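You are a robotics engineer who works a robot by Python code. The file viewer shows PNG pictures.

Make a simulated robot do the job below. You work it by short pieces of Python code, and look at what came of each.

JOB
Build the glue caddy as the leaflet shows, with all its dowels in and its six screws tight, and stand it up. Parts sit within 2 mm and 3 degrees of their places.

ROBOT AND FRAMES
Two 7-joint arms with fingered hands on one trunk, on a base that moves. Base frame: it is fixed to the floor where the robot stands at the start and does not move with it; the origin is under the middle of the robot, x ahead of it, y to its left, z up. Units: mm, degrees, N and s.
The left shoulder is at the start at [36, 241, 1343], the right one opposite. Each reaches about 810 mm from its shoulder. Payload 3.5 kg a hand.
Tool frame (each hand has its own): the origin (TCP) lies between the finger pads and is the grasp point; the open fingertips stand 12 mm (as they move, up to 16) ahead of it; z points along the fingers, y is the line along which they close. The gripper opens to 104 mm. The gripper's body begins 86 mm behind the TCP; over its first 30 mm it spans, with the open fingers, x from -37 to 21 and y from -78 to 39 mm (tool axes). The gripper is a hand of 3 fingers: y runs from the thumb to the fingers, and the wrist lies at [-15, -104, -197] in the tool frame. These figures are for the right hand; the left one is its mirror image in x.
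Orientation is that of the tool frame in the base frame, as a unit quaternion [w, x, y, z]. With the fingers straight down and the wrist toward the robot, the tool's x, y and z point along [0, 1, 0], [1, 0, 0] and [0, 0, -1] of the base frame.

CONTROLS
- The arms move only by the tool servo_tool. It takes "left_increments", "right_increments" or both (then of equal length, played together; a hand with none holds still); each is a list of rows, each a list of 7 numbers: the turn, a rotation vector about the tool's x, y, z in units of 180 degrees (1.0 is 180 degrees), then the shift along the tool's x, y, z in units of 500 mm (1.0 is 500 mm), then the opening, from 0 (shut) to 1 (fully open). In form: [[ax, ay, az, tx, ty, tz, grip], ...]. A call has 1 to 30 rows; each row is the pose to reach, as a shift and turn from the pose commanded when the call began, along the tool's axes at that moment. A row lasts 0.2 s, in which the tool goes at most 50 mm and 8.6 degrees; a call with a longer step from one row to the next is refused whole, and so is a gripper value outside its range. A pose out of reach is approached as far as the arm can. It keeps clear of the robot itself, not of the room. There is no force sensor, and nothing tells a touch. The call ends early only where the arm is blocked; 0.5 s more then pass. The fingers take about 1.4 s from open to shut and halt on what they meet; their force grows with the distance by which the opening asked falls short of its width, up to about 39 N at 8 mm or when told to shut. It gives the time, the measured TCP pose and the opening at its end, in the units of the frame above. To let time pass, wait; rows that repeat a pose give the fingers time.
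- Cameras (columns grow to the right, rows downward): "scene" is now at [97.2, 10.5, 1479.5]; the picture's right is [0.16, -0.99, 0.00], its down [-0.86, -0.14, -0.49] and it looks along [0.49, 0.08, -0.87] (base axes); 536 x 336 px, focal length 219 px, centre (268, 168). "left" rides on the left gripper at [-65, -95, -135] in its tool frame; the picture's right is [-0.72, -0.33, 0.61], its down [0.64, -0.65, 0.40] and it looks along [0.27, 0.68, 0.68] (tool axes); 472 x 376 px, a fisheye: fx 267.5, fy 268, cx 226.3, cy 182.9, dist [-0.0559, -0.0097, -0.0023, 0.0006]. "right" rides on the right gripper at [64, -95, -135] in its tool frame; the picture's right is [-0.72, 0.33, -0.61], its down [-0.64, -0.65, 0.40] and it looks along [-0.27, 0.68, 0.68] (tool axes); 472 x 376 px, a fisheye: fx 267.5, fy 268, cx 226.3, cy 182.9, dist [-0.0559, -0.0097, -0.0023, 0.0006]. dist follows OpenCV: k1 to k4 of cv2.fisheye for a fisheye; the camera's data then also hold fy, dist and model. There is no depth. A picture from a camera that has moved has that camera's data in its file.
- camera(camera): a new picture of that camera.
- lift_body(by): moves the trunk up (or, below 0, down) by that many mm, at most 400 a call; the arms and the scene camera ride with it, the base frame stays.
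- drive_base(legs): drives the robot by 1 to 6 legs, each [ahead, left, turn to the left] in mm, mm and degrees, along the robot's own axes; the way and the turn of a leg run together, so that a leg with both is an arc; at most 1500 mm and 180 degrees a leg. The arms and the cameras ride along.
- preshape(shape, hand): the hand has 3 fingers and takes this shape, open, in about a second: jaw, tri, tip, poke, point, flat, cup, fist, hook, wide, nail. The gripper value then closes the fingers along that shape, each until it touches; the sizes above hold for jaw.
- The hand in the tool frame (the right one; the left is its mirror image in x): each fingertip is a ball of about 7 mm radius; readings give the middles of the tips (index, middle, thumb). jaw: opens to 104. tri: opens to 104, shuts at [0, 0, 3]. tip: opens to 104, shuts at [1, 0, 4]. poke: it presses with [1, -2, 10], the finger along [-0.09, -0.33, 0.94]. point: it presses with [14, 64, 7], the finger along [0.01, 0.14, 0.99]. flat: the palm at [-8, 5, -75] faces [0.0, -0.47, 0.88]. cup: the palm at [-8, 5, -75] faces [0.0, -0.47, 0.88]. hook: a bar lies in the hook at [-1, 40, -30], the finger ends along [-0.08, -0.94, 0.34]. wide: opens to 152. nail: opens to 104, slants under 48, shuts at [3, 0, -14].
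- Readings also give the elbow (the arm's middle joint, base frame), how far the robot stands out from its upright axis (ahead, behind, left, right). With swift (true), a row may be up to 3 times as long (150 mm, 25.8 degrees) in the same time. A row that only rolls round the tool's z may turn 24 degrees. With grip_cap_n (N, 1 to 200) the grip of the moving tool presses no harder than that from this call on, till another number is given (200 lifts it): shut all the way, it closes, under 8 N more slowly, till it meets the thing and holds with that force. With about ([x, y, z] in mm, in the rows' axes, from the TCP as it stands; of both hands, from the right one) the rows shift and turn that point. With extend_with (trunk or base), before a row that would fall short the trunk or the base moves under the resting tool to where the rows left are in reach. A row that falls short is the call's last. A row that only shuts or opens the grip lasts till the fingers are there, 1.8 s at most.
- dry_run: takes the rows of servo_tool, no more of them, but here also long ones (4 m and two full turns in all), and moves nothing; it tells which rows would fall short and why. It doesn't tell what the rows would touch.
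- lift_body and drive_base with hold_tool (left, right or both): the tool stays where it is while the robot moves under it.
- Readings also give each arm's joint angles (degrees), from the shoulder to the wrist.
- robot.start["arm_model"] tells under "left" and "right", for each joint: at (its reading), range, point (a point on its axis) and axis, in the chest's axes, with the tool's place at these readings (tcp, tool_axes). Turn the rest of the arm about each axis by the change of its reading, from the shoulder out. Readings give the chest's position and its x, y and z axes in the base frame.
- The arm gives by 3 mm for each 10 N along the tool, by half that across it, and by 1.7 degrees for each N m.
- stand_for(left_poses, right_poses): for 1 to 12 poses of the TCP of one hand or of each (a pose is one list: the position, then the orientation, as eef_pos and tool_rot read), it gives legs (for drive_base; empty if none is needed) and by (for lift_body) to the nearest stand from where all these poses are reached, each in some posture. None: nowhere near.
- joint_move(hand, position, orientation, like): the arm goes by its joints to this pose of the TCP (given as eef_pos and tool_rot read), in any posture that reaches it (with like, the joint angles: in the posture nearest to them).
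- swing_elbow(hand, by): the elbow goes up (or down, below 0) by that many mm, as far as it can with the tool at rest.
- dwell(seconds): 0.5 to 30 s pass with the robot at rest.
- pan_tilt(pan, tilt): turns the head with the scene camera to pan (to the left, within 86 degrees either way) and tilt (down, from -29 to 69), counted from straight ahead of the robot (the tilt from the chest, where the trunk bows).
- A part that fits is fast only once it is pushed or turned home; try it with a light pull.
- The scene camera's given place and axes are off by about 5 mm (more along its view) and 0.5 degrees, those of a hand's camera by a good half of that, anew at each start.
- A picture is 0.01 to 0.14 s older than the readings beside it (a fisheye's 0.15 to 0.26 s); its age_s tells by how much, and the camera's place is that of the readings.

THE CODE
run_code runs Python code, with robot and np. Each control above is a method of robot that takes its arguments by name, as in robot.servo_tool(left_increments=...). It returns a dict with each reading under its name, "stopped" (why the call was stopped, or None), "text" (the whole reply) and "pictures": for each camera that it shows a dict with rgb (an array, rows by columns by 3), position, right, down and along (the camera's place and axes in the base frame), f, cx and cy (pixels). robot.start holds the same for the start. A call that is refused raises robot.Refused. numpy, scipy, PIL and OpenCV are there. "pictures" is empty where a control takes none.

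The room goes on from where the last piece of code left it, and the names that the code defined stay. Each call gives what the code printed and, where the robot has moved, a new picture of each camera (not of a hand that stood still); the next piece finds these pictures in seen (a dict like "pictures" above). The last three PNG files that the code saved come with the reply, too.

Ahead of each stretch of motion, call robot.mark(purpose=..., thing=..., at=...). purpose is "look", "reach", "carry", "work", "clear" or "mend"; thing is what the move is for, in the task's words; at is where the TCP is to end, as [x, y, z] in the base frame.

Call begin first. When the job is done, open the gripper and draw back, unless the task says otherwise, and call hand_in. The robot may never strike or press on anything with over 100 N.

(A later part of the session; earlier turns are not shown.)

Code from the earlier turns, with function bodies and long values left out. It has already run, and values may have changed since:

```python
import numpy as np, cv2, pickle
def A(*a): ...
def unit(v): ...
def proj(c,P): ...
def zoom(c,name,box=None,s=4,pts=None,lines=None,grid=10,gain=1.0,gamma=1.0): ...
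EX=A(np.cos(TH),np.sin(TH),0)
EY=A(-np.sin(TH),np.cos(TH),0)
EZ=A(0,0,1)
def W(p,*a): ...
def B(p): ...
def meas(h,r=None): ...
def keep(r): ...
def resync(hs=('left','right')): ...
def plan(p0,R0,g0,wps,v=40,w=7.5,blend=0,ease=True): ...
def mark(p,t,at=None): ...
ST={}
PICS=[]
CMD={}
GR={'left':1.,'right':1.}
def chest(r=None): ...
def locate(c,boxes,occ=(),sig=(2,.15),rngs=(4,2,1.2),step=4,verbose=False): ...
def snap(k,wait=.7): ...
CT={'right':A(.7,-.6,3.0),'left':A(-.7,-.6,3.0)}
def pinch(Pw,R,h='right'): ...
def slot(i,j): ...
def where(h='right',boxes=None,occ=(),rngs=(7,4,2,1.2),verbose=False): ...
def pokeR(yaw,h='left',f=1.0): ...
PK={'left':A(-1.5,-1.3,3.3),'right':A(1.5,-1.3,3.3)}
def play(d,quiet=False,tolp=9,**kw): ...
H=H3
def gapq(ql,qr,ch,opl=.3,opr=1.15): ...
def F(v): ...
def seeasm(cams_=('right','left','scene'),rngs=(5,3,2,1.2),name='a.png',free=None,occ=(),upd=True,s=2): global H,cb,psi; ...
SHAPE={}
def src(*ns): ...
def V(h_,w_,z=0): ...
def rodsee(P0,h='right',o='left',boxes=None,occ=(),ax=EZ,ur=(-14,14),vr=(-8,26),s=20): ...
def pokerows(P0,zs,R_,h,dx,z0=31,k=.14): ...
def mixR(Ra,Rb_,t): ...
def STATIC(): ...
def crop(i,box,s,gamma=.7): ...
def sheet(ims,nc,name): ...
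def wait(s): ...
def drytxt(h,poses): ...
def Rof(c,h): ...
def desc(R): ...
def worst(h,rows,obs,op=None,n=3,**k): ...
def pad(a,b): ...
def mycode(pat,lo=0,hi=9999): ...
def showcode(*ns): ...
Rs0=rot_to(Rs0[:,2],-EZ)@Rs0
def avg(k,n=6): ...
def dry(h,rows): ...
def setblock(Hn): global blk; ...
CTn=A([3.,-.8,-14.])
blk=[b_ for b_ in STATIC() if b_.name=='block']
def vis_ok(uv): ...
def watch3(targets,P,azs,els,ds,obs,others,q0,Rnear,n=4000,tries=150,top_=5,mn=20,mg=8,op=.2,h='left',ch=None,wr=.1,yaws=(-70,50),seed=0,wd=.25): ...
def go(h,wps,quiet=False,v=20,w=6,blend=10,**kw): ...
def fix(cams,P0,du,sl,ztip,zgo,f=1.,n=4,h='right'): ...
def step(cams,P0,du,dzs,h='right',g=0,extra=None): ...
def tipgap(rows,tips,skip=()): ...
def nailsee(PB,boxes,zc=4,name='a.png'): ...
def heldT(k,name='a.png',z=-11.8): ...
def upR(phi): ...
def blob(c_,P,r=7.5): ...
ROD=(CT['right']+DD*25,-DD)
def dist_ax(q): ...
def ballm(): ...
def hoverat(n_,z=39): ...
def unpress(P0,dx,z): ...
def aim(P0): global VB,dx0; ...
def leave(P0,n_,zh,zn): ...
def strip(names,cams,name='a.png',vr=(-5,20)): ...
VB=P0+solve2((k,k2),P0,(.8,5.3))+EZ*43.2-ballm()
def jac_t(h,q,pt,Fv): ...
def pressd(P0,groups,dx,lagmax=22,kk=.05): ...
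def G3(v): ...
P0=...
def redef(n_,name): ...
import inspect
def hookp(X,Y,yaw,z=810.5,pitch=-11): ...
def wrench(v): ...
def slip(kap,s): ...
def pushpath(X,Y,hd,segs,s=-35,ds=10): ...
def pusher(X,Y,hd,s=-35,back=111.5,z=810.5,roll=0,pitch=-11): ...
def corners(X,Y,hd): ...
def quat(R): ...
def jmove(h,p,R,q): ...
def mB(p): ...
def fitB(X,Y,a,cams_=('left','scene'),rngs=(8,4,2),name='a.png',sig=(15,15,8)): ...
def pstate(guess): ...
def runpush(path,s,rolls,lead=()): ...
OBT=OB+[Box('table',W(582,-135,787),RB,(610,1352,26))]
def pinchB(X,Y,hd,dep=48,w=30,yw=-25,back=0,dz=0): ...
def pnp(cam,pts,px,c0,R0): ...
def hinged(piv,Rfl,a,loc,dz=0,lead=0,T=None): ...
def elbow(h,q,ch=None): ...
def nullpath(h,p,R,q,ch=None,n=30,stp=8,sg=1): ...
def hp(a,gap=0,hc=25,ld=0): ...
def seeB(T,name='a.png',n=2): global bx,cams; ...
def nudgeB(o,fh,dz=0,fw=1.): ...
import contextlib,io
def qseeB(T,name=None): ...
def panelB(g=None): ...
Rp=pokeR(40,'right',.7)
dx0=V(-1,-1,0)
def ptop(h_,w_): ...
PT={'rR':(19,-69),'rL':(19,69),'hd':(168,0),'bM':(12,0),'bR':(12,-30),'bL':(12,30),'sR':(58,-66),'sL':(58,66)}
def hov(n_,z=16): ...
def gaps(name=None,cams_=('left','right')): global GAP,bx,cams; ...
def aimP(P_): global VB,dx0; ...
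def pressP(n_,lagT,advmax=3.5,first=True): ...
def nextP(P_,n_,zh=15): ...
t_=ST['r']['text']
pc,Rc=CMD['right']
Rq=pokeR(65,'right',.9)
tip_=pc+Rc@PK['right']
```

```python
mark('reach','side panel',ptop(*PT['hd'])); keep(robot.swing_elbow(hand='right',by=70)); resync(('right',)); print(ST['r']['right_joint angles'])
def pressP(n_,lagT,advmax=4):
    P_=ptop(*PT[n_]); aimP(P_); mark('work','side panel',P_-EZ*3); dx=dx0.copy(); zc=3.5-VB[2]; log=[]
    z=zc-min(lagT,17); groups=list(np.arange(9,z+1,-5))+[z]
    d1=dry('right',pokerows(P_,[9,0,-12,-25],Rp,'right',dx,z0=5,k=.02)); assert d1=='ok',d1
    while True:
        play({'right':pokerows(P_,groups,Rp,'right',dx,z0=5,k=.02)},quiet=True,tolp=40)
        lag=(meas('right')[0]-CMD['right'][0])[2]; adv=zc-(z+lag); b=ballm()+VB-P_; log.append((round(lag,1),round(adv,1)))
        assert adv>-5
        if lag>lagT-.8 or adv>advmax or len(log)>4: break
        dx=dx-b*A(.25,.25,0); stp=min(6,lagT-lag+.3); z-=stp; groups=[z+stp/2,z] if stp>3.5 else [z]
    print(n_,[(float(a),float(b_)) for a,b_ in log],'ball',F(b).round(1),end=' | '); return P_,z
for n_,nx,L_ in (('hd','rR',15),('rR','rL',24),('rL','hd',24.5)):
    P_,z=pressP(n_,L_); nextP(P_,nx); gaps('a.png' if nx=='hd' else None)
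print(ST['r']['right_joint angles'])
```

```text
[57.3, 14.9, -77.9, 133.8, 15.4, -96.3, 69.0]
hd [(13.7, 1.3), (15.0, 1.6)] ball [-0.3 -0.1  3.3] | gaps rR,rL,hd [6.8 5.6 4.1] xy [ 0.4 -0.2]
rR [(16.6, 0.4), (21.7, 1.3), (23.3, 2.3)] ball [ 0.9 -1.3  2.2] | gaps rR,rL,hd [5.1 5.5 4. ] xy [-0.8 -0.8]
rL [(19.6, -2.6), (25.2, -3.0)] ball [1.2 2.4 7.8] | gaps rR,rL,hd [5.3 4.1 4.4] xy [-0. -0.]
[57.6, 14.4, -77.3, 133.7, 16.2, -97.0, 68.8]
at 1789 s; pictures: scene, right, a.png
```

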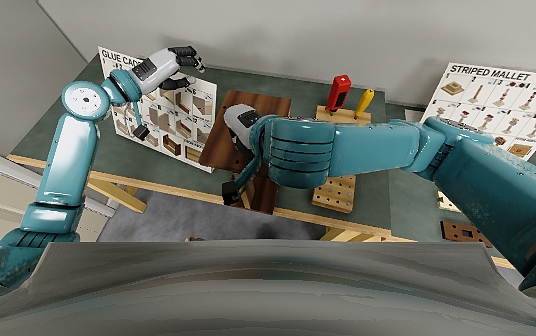

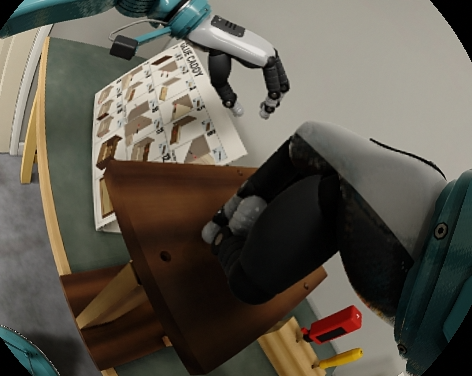

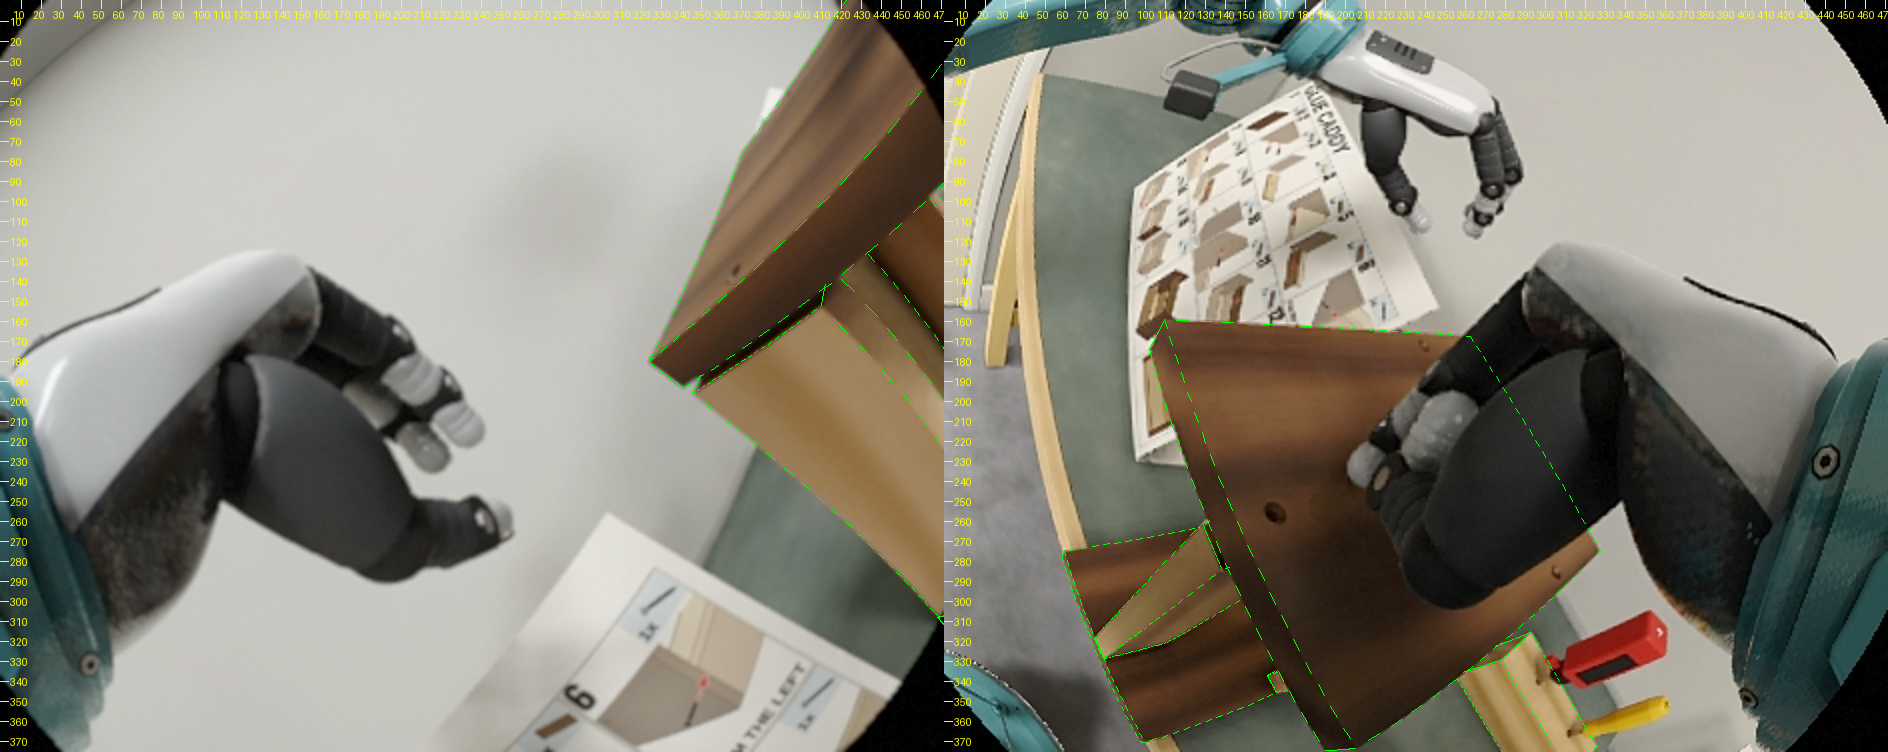

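```python
PT['rR']=(11,-71); PT['rL']=(11,71); PT['hd']=(185,0)
PT['hd']=(176,0)
for n_,nx,L_ in (('hd','rR',17),('rR','rL',26),('rL','rR',26),('rR','hd',26)):
    P_,z=pressP(n_,L_,advmax=3.5 if n_=='hd' else 6)
    if n_!='hd':
        z0_=meas('right')[0][2]; wait(1.0); print('creep',round(meas('right')[0][2]-z0_,1),end=' ')
    nextP(P_,nx); gaps('a.png' if nx=='hd' else None)
```

```text
Traceback (most recent call last):
  File "code933", line 4, in <module>
    P_,z=pressP(n_,L_,advmax=3.5 if n_=='hd' else 6)
         ~~~~~~^^^^^^^^^^^^^^^^^^^^^^^^^^^^^^^^^^^^^
  File "code932", line 5, in pressP
    d1=dry('right',pokerows(P_,[9,0,-12,-25],Rp,'right',dx,z0=5,k=.02)); assert d1=='ok',d1
                                                                                ^^^^^^^^
AssertionError: ('1, 2, 3, 4 ', "the arm would meet the robot's body")
at 1789 s; pictures: scene
```

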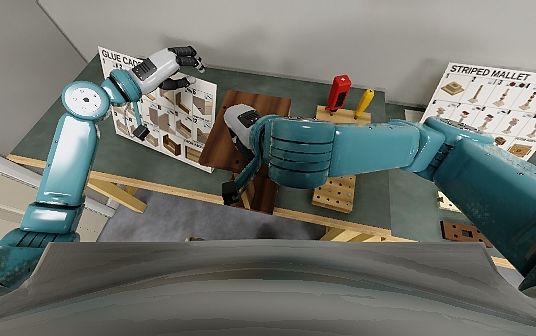

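```python
PT['hd']=(166,0)
for n_,nx,L_ in (('hd','rR',17),('rR','rL',26),('rL','rR',26),('rR','bM',26)):
    try: P_,z=pressP(n_,L_,advmax=3.5 if n_=='hd' else 6)
    except AssertionError as e:
        print('skip',n_,e)
        if n_!='hd': raise
        go('right',[hov('rR',21),hov('rR',15)],v=30,quiet=True); continue
    if n_!='hd':
        z0_=meas('right')[0][2]; wait(1.0); print('creep',round(meas('right')[0][2]-z0_,1),end=' ')
    nextP(P_,nx if nx!='bM' else 'rL'); gaps('a.png' if nx=='bM' else None)
```

```text
hd [(18.9, -1.9)] ball [-1.  -0.1  5.6] | gaps rR,rL,hd [4.6 3.9 3.1] xy [ 0.4 -0.4]
rR [(17.3, -0.3), (21.5, 1.5), (26.5, 1.3)] ball [ 0.6 -0.9  3.4] | creep -0.7 gaps rR,rL,hd [4.3 4.2 3.4] xy [0.4 0.1]
rL [(20.1, -3.1), (26.0, -3.0)] ball [-2.4  1.4  7.5] | creep -2.0 gaps rR,rL,hd [3.7 3.2 3.2] xy [ 0.4 -0.2]
rR [(19.6, -2.6), (25.3, -2.3)] ball [-0.8  0.6  7.8] | creep 2.2 gaps rR,rL,hd [4.2 3.6 3.6] xy [0.8 0.5]
at 1813 s; pictures: scene, right, a.png
```

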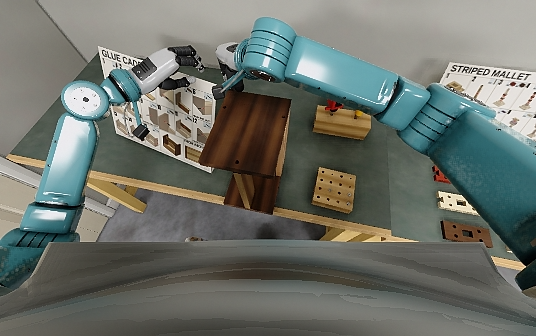

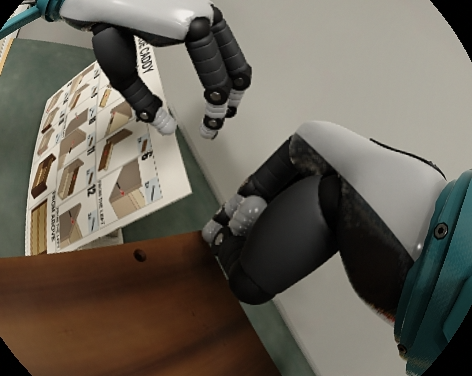

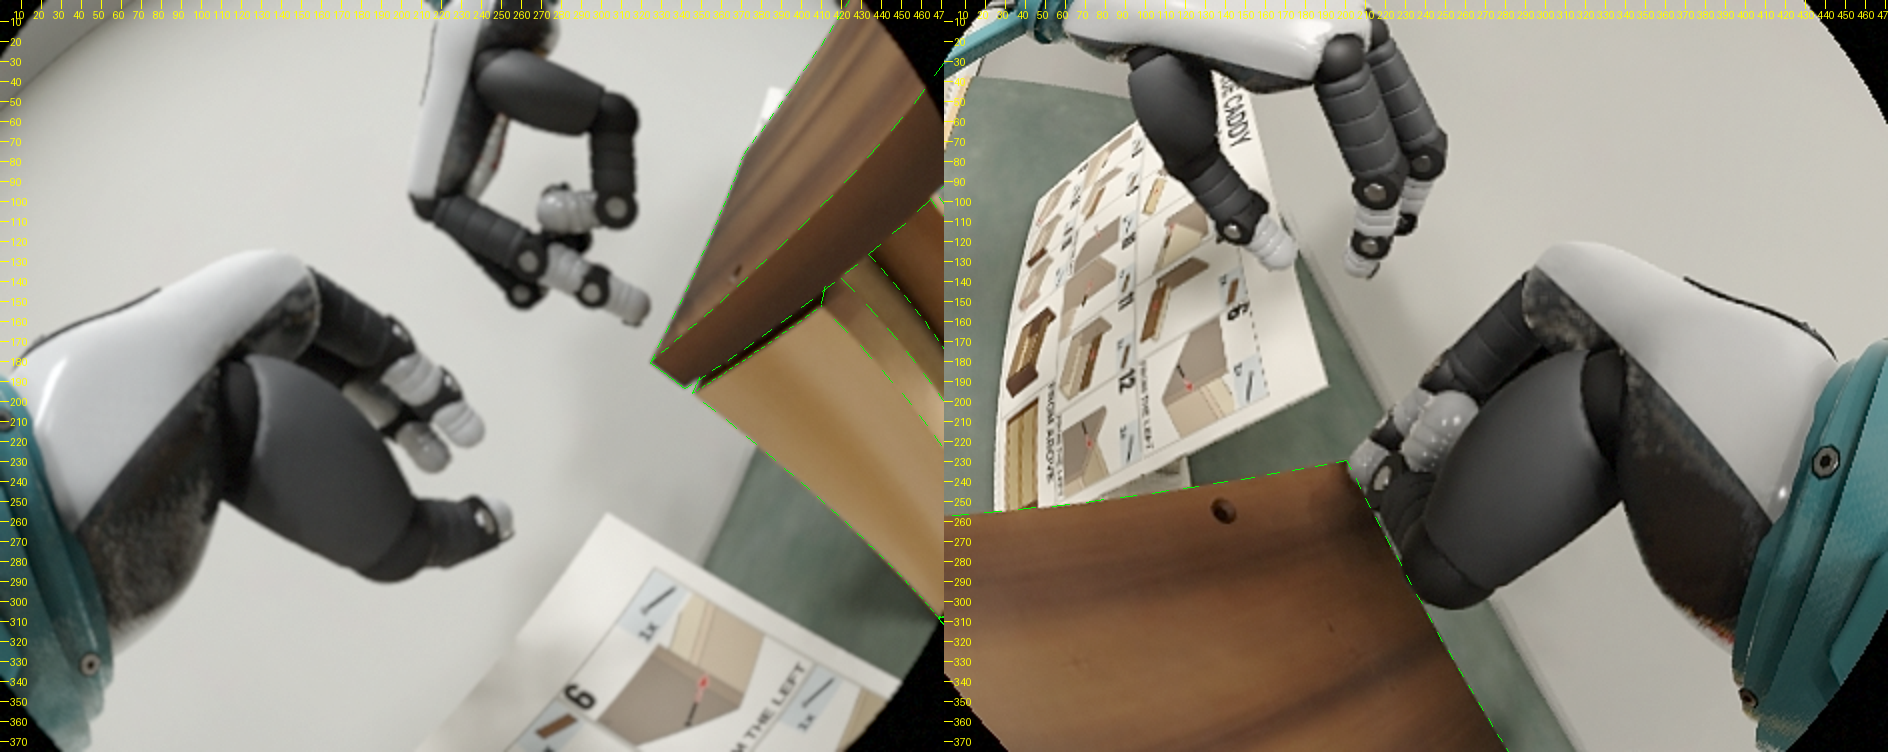

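```python
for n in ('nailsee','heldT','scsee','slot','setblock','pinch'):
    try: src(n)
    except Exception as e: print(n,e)
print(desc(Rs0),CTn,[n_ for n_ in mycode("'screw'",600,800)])
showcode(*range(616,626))
```

```text
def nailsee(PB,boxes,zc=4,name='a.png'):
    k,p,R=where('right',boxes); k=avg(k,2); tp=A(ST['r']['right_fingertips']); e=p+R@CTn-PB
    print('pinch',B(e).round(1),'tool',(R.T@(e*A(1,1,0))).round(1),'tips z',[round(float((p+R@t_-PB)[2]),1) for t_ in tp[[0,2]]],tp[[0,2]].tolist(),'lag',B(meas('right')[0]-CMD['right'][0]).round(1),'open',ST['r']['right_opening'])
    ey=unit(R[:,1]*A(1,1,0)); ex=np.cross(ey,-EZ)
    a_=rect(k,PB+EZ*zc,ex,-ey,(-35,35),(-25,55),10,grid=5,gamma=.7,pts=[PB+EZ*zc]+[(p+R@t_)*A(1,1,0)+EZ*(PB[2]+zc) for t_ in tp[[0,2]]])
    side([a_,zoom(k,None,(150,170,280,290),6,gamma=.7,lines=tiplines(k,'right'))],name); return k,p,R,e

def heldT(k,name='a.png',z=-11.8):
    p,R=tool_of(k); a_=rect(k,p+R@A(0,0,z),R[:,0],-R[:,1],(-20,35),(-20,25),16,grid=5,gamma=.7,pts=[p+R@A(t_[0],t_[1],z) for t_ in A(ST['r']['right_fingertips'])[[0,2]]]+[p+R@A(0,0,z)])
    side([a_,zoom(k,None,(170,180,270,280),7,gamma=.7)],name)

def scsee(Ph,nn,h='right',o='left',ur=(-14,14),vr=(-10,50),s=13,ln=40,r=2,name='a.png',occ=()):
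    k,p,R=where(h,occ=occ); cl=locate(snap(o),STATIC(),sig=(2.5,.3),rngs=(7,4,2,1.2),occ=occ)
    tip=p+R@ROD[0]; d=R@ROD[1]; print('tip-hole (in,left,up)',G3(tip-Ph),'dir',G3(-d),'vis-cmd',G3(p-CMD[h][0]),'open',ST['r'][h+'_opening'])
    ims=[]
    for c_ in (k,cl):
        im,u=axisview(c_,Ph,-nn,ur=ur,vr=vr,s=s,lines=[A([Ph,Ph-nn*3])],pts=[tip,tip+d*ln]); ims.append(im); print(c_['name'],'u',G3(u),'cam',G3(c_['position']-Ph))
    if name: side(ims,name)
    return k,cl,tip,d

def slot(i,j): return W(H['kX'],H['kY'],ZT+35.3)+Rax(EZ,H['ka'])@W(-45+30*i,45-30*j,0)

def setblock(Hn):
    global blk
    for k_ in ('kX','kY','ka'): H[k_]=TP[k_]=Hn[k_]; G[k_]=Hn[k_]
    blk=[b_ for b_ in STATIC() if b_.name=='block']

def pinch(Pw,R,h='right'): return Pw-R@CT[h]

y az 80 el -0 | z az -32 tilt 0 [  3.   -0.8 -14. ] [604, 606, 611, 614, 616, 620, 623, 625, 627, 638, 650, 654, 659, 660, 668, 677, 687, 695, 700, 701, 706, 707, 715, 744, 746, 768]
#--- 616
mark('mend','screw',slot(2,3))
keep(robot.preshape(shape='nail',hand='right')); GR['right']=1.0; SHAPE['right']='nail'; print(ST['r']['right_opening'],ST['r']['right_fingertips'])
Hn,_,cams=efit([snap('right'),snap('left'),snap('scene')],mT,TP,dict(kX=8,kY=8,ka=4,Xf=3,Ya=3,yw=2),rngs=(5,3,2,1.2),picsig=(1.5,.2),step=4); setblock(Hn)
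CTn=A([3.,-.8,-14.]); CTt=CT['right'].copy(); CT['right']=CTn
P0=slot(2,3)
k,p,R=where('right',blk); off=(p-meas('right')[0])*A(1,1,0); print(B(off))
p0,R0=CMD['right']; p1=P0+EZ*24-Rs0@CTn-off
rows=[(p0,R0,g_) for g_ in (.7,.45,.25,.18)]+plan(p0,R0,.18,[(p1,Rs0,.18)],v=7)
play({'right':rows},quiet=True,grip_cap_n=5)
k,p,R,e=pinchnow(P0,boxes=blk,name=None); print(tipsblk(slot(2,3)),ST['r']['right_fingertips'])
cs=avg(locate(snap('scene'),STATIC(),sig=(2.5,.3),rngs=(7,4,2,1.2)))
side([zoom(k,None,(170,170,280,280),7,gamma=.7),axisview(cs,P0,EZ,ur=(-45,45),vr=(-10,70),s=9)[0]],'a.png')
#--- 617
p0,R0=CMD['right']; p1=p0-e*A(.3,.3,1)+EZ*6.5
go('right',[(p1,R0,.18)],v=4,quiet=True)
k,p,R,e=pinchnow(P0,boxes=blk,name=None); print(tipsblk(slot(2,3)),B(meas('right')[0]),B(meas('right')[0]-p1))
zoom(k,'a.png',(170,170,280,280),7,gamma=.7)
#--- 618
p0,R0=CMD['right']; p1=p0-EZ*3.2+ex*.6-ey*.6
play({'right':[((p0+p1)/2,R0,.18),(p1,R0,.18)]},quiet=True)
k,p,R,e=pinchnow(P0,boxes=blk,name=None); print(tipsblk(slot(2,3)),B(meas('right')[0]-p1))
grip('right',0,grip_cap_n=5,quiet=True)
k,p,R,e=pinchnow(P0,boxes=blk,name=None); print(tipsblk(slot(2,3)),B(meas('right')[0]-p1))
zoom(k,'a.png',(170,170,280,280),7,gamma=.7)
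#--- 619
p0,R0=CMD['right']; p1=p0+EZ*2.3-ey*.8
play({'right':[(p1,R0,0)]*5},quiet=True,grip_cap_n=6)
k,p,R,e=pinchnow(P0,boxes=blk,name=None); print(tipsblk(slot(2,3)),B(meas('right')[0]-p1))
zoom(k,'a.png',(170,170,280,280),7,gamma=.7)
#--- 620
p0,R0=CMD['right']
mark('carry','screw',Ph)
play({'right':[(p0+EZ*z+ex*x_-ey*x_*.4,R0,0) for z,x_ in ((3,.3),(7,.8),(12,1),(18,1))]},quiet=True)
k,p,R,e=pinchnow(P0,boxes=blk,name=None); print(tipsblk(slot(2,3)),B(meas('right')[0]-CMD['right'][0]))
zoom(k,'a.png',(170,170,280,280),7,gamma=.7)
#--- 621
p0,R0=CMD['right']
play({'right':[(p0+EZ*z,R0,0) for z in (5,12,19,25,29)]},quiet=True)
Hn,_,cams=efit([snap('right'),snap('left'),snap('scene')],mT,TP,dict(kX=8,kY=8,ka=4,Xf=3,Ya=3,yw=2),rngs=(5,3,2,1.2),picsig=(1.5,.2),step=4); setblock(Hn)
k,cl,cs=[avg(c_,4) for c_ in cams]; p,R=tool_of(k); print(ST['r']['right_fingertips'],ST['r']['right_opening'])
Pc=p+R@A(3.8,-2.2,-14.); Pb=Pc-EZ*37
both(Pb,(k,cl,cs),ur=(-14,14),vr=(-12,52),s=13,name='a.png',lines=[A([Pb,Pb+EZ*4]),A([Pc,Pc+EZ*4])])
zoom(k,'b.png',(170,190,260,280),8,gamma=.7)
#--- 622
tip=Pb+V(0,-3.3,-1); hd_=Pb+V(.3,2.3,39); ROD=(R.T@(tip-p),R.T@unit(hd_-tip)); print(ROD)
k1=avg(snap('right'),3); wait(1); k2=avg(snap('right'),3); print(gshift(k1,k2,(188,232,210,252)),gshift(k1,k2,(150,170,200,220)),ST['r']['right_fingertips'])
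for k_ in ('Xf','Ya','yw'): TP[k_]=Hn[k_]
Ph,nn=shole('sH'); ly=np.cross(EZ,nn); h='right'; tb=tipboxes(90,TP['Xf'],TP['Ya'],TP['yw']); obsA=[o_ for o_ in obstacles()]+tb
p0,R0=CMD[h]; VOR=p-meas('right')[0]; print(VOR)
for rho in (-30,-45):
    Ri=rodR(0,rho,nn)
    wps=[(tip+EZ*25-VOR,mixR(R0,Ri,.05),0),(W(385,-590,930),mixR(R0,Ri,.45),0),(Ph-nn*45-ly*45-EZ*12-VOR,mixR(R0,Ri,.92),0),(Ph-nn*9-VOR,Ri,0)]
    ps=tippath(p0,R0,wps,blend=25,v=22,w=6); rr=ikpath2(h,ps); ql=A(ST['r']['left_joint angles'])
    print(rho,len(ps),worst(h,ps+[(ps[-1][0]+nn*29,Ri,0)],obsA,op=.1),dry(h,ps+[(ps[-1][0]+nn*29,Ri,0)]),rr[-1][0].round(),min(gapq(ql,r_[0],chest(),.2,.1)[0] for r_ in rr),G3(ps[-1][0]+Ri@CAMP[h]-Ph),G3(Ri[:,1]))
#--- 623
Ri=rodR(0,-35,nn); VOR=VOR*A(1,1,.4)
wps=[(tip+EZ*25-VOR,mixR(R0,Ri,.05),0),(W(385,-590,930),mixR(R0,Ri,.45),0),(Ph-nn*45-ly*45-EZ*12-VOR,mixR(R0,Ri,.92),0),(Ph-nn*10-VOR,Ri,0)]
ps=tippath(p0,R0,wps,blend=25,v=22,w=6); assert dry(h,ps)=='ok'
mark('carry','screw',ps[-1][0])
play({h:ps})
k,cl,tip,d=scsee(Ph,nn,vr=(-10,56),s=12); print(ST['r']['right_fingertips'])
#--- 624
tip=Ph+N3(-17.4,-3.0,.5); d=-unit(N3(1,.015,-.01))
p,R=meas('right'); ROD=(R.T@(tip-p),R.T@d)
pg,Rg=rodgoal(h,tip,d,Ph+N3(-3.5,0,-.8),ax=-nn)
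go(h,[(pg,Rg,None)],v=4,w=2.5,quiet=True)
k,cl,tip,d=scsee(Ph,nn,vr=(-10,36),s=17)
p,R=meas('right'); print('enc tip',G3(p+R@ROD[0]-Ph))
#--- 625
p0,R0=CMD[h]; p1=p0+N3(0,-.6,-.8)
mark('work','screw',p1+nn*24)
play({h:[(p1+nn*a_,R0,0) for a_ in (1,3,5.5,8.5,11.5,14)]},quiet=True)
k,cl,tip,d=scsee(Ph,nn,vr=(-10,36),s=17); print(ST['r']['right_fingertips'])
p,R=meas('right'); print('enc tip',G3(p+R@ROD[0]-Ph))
at 1813 s; pictures: none, as the robot has not moved
```

```python
def OBS2(): return [o for o in OBT if not o.name in('drL','dbL','dbR','drR','dhd')]+[panelB()]
def holeB(n_):
    h_,w_={'sR':(58,-71),'sL':(58,71),'sH':(195,0)}[n_]; return ptop(h_,w_)
CT['right']=CTn; pr,Rr=CMD['right']; PS=slot(1,1); pH=pinch(PS+EZ*75,Rs0)
wps=[(pr+EZ*22-EY*30,Rr,1.),(W(430,-520,1120),mixR(Rr,Rs0,.7),1.),(pH+EZ*110+EX*10,Rs0,1.),(pH,Rs0,1.)]
rows=plan(pr,Rr,1.,wps,v=40,w=7,blend=25); w_=worst('right',rows[1:],OBS2(),op=.3); d1=dry('right',rows); print(len(rows),w_,d1); assert d1=='ok' and w_[2][0][0]>10
mark('reach','screw',pinch(PS+EZ*4,Rs0)); play({'right':rows},quiet=True)
keep(robot.preshape(shape='nail',hand='right')); GR['right']=1.0; SHAPE['right']='nail'
with contextlib.redirect_stdout(io.StringIO()): cams=seeasm(('right','scene'),name=None,free=dict(kX=3,kY=3,ka=2),occ=[panelB()]); setblock(H)
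print({k_:round(float(H[k_]),1) for k_ in ('kX','kY','ka')})
def downto(PS,fromg=1.):
    k,p,R=where('right',blk); off=p-meas('right')[0]; p0,R0=CMD['right']; p1=pinch(PS+EZ*22,Rs0)-off
    rows=plan(p0,R0,fromg,[(p0+(p1-p0)*.6,Rs0,.3),(p1,Rs0,.18)],v=11 if fromg>.5 else 16); play({'right':rows+rows[-1:]},quiet=True,grip_cap_n=5)
    k,p,R=where('right',blk); e=p+R@CTn-PS; p0,R0=CMD['right']; p1=p0-e*A(.7,.7,1)+EZ*7.5
    go('right',[(p1,R0,.18)],v=5,quiet=True); return nailsee(PS,blk)
PS=slot(1,1); k,p,R,e=downto(PS)
```

```text
15 (np.float64(0.1), 22, [(41, 'thumb', 'side2'), (49, 'fing', 'side2'), (53, 'thumb', 'block')]) ok
{'kX': 384.2, 'kY': -628.1, 'ka': -4.0}
pinch [ 1.1 -0.4  8.6] tool [-1.2 -0.2 -0. ] tips z [8.5, 10.1] [[3.0, 16.6, -14.0], [2.2, -17.1, -15.3]] lag [2.2 0.8 4.9] open 19.0
at 1821 s; pictures: scene, right, a.png
```

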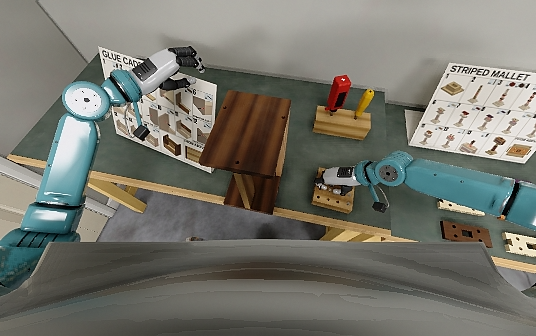

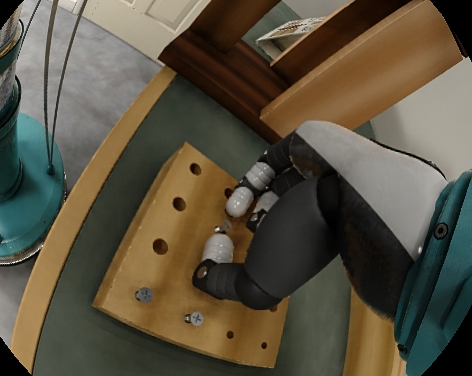

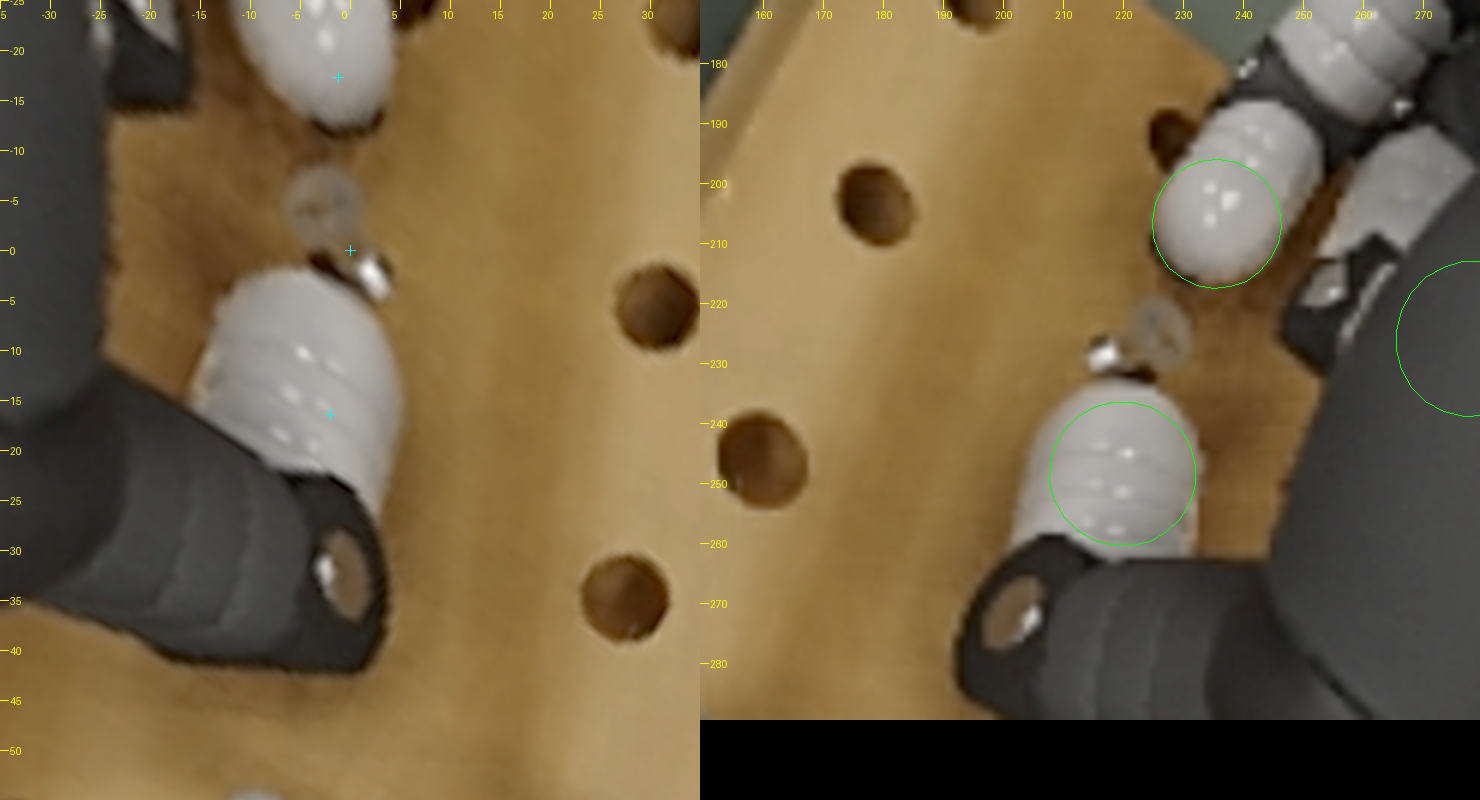

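```python
def nailpick(PS,e):
    p0,R0=CMD['right']; p1=p0-e*A(1,1,0)-EZ*max(0,e[2]-5.8)
    play({'right':[((p0+p1)/2,R0,.18),(p1,R0,.18),(p1,R0,.18)]},quiet=True)
    k,p,R=where('right',blk); e=p+R@CTn-PS; lg=p-CMD['right'][0]; print('at block',B(e).round(1),'lag',B(meas('right')[0]-p1).round(1))
    p2=p1+EZ*np.clip((meas('right')[0]-p1)[2]-3.,0,2.5)-e*A(.5,.5,0)
    play({'right':[(p2,R0,0)]*6},quiet=True,grip_cap_n=6); print('shut',ST['r']['right_opening'],A(ST['r']['right_fingertips'])[[0,2]].tolist())
    mark('carry','screw',p2+EZ*45)
    play({'right':[(p2+EZ*z_,R0,0) for z_ in (2,5,9,14,19)]},quiet=True); print('up',ST['r']['right_opening'],A(ST['r']['right_fingertips'])[[0,2]].tolist())
    k,p,R=where('right',blk); k=avg(k,2); print(B(p+R@CTn-PS).round(1)); zoom(k,'a.png',(170,170,280,280),6,gamma=.7); return k
k=nailpick(PS,e)
```

```text
at block [0.4 2.5 6.2] lag [2.7 0.6 5.2]
shut 4.2 [[3.3, 6.6, -13.7], [2.6, -10.6, -15.2]]
up 1.3 [[3.9, 5.4, -13.7], [2.7, -9.7, -16.2]]
[-0.2 -0.9 26.8]
at 1825 s; pictures: scene, right, a.png
```

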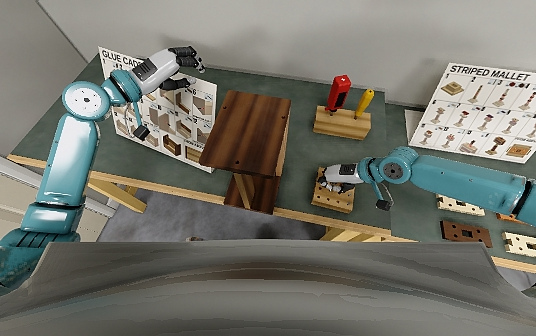

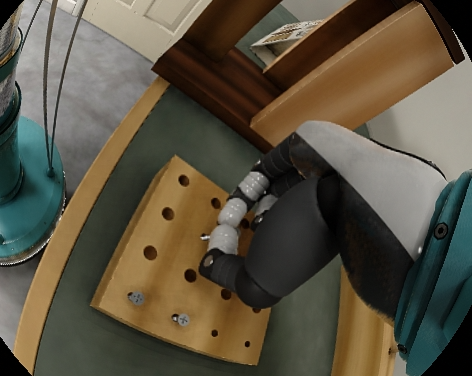

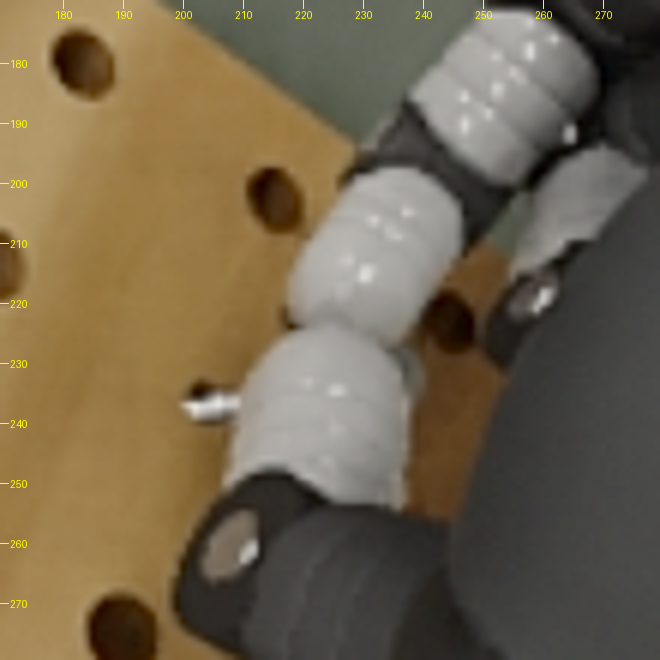

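```python
ROD0=(A(3.3,-5.,23.),unit(A(0,.12,-1.)))
def carryscrew(n_,Ri=None,zt=13,left=None):
    global ROD,P0
    Ri=Rs0 if Ri is None else Ri; ROD=ROD0; P0=holeB(n_); p0,R0=CMD['right']; pe=P0+EZ*zt-Ri@ROD[0]-V(-1,1.5,2)
    wps=[(p0+EZ*30,R0,0),(W(400,-575,1000),R0,0),(W(405,-520,1140),mixR(R0,Ri,.6),0),(pe+EZ*14-EY*25,Ri,0),(pe,Ri,0)]
    rows=[(p0+EZ*z_,R0,0) for z_ in (6,14,24)]+plan(p0+EZ*24,R0,0,wps[1:],v=27,w=5,blend=30)
    w_=worst('right',rows[4:],OBS2(),op=.15); d1=dry('right',rows+[(pe-EZ*32,Ri,0)]); print(len(rows),w_,d1); assert d1=='ok' and w_[2][0][0]>12
    mark('carry','screw',pe-EZ*30)
    if left is None: play({'right':rows+rows[-1:]},quiet=True)
    else: a_,b_=pad(left,rows+rows[-1:]); play({'left':a_,'right':b_},quiet=True)
    return screwsee()
def screwsee(vr=(-8,52),s=12):
    return rodsee(P0,boxes=STATIC()+[panelB()],vr=vr,s=s)
k,cl,tip,d=carryscrew('sL')
```

```text
25 (np.float64(0.1), 24, [(42, 'fing', 'side2'), (42, 'thumb', 'side2'), (51, 'fing', 'railR')]) ok
pred tip [-2.42 -0.82 13.25] dir [-0.02  0.12  0.99] vis-cmd [-3.52  0.82  2.21] open 0.0 [[4.4, 2.6, -14.3], [3.6, -8.6, -16.1]]
right u [-0.74 -0.68  0.  ] cam [ 70.92 -77.35 171.14]
left u [ 0.72 -0.69  0.  ] cam [115.23 119.39  37.57]
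at 1831 s; pictures: scene, right, b.png
```

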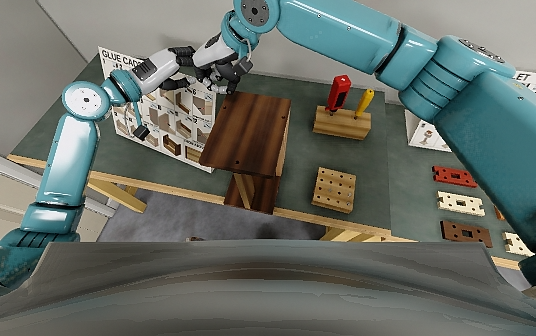

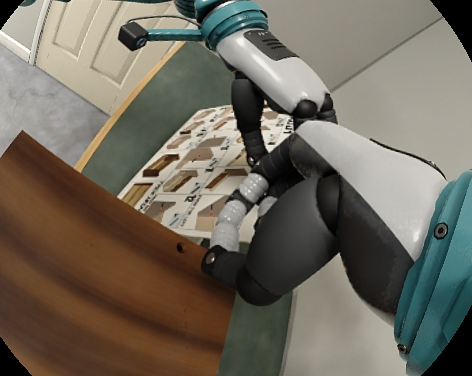

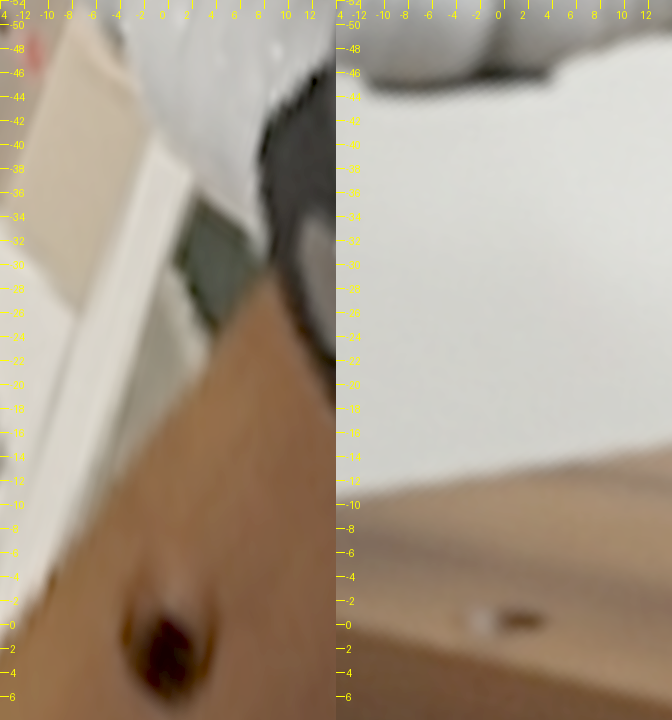

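```python
cs=avg(locate(snap('scene'),STATIC()+[panelB()],sig=(4,.5),rngs=(7,4,2,1.2)),6)
a_=crop(cs,(280,135,400,235),8,.8); b_=crop(cs,(0,60,536,245),3,.8)
a_.save('a.png'); b_.save('b.png'); print([proj(cs,slot(*ij)).round(1) for ij in ((1,1),(0,3),(1,3))])
print(gapq(A(ST['r']['left_joint angles']),A(ST['r']['right_joint angles']),chest(),.2,.1))
```

```text
[array([329. , 190.4]), array([347.2, 204. ]), array([348.2, 195.1])]
[(11, 'fing', 'fing'), (30, 'palm', 'fing'), (34, 'thumb', 'fing')]
at 1831 s; pictures: a.png, b.png
```

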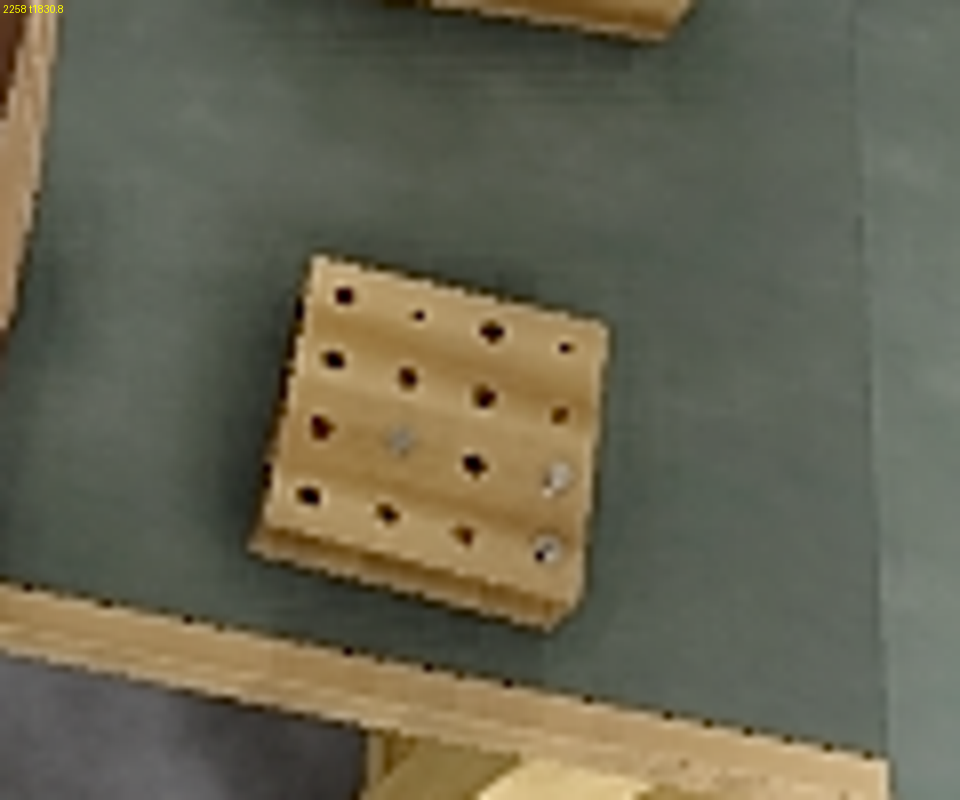

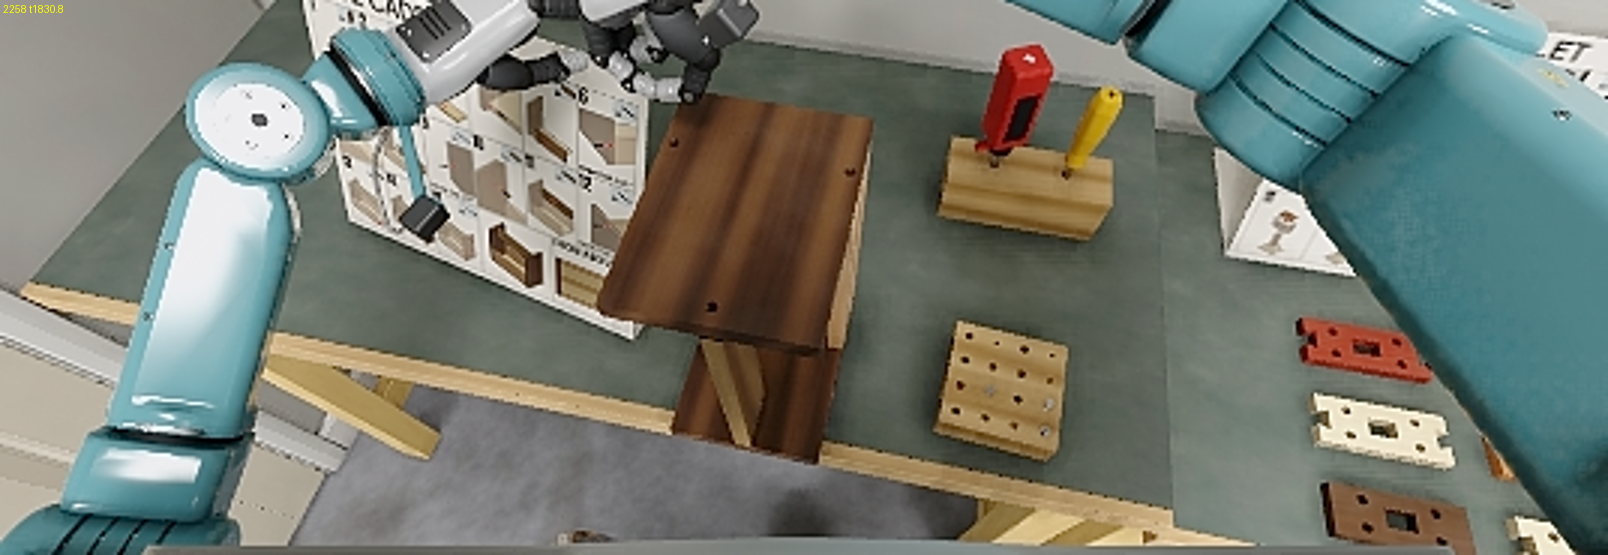

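```python
sel=[]; last=None
for i,c in enumerate(PICS):
    if c.get('name')=='right' and c.get('right_shape')=='nail' and c.get('right_opening',99)<8 and (c['t']<1400 or c['t']>1800) and round(c['t'],1)!=last and 'rgb' in c:
        b_=B(A(c['right_eef_pos']))
        if b_[1]<-560 or c['t']>1800: last=round(c['t'],1); sel.append(i)
print(len(sel)); ims=[]
for i in sel[-15:]:
    c=PICS[i]; ft=A(c['right_fingertips']); print(i,round(c['t'],1),B(A(c['right_eef_pos'])).round(1),c['right_opening'],ft[0],ft[2]); ims.append(crop(c,(180,190,260,270),4,.7))
sheet(ims,5,'a.png')
```

```text
0
Traceback (most recent call last):
  File "code941", line 9, in <module>
    sheet(ims,5,'a.png')
    ~~~~~^^^^^^^^^^^^^^^
  File "code280", line 8, in sheet
    w,h_=ims[0].size; nr=(len(ims)+nc-1)//nc; o=Image.new('RGB',(w*nc,h_*nr))
         ~~~^^^
IndexError: list index out of range
at 1831 s; pictures: none, as the robot has not moved
```

```python
print(list(PICS[-2].keys()))
sel=[]; last=None
for i,c in enumerate(PICS):
    if c.get('name')=='right' and 'right_eef_pos' in c and c.get('right_opening',99)<8 and (800<c['t']<1400 or c['t']>1815) and round(c['t'],1)!=last and 'rgb' in c:
        b_=B(A(c['right_eef_pos']))
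        if b_[1]<-590 and b_[2]<890 and b_[0]<450 and Rof(c,'right')[2,2]<-.99: last=round(c['t'],1); sel.append(i)
print(len(sel)); ims=[]
for i in sel[-15:]:
    c=PICS[i]; ft=A(c.get('right_fingertips',[[0]*3]*3)); print(i,round(c['t'],1),B(A(c['right_eef_pos'])).round(1),c['right_opening'],ft[0],ft[2]); ims.append(crop(c,(180,190,260,270),4,.7))
if ims: sheet(ims,5,'a.png')
```

```text
['position', 'right', 'down', 'along', 'f', 'cx', 'cy', 'age_s', 'rgb', 'name', 't', 'left_eef_pos', 'left_tool_rot', 'right_eef_pos', 'right_tool_rot', 'left_opening', 'right_opening', 'left_fingertips', 'right_fingertips', 'robot x, y, heading', 'head pan, tilt', 'chest position', 'chest axes', 'id']
18
1226 1070.5 [ 396.  -672.3  889.9] 0.0 [3.3 0.3 3.1] [  6.6  -2.7 -41.1]
1229 1072.0 [ 394.4 -671.4  888.3] 0.0 [3.3 0.3 3.1] [  6.6  -2.7 -41.1]
1232 1077.0 [ 394.3 -671.7  888. ] 0.0 [3.3 0.3 3.1] [  6.6  -2.7 -41.1]
1238 1079.8 [ 393.2 -672.2  888.8] 0.0 [3.3 0.3 3.1] [  6.6  -2.7 -41.1]
1250 1090.3 [ 396.  -670.3  848.1] 1.2 [1.8 7.7 4.5] [ -0.1 -10.4   2.9]
1251 1091.6 [ 393.6 -671.3  859.7] 0.9 [2.8 4.1 4.4] [ 0.8 -6.4  2.5]
1270 1097.3 [ 398.4 -671.3  848.6] 2.8 [0.7 6.2 3.3] [  1.6 -11.3   2.8]
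1272 1100.6 [ 397.7 -669.1  847.4] 6.7 [1.2 5.8 3.2] [ -0.2 -11.3   1.7]
1273 1102.6 [ 397.7 -668.6  857. ] 2.3 [1.5 4.7 2.8] [  1.  -10.2   3.7]
1274 1103.9 [ 397.5 -670.7  874.4] 0.0 [3.6 2.6 4.3] [ 0.3 -6.6  3.5]
1304 1116.1 [ 400.8 -672.3  828.1] 2.5 [  5.    4.  -15.4] [  3.3 -11.6 -16.2]
1305 1117.3 [ 398.9 -673.9  845. ] 1.0 [  5.3   4.9 -14.4] [  2.9 -11.9 -15.1]
1306 1120.3 [ 399.7 -674.1  874.4] 0.0 [  4.9   3.1 -14.2] [  2.9 -11.9 -15.1]
1325 1121.3 [ 399.8 -674.1  874.4] 0.0 [  4.9   3.1 -14.2] [  2.9 -11.9 -15.1]
2253 1825.3 [ 371.8 -614.   848.5] 1.3 [  3.9   5.4 -13.7] [  2.7  -9.7 -16.2]
at 1831 s; pictures: a.png
```

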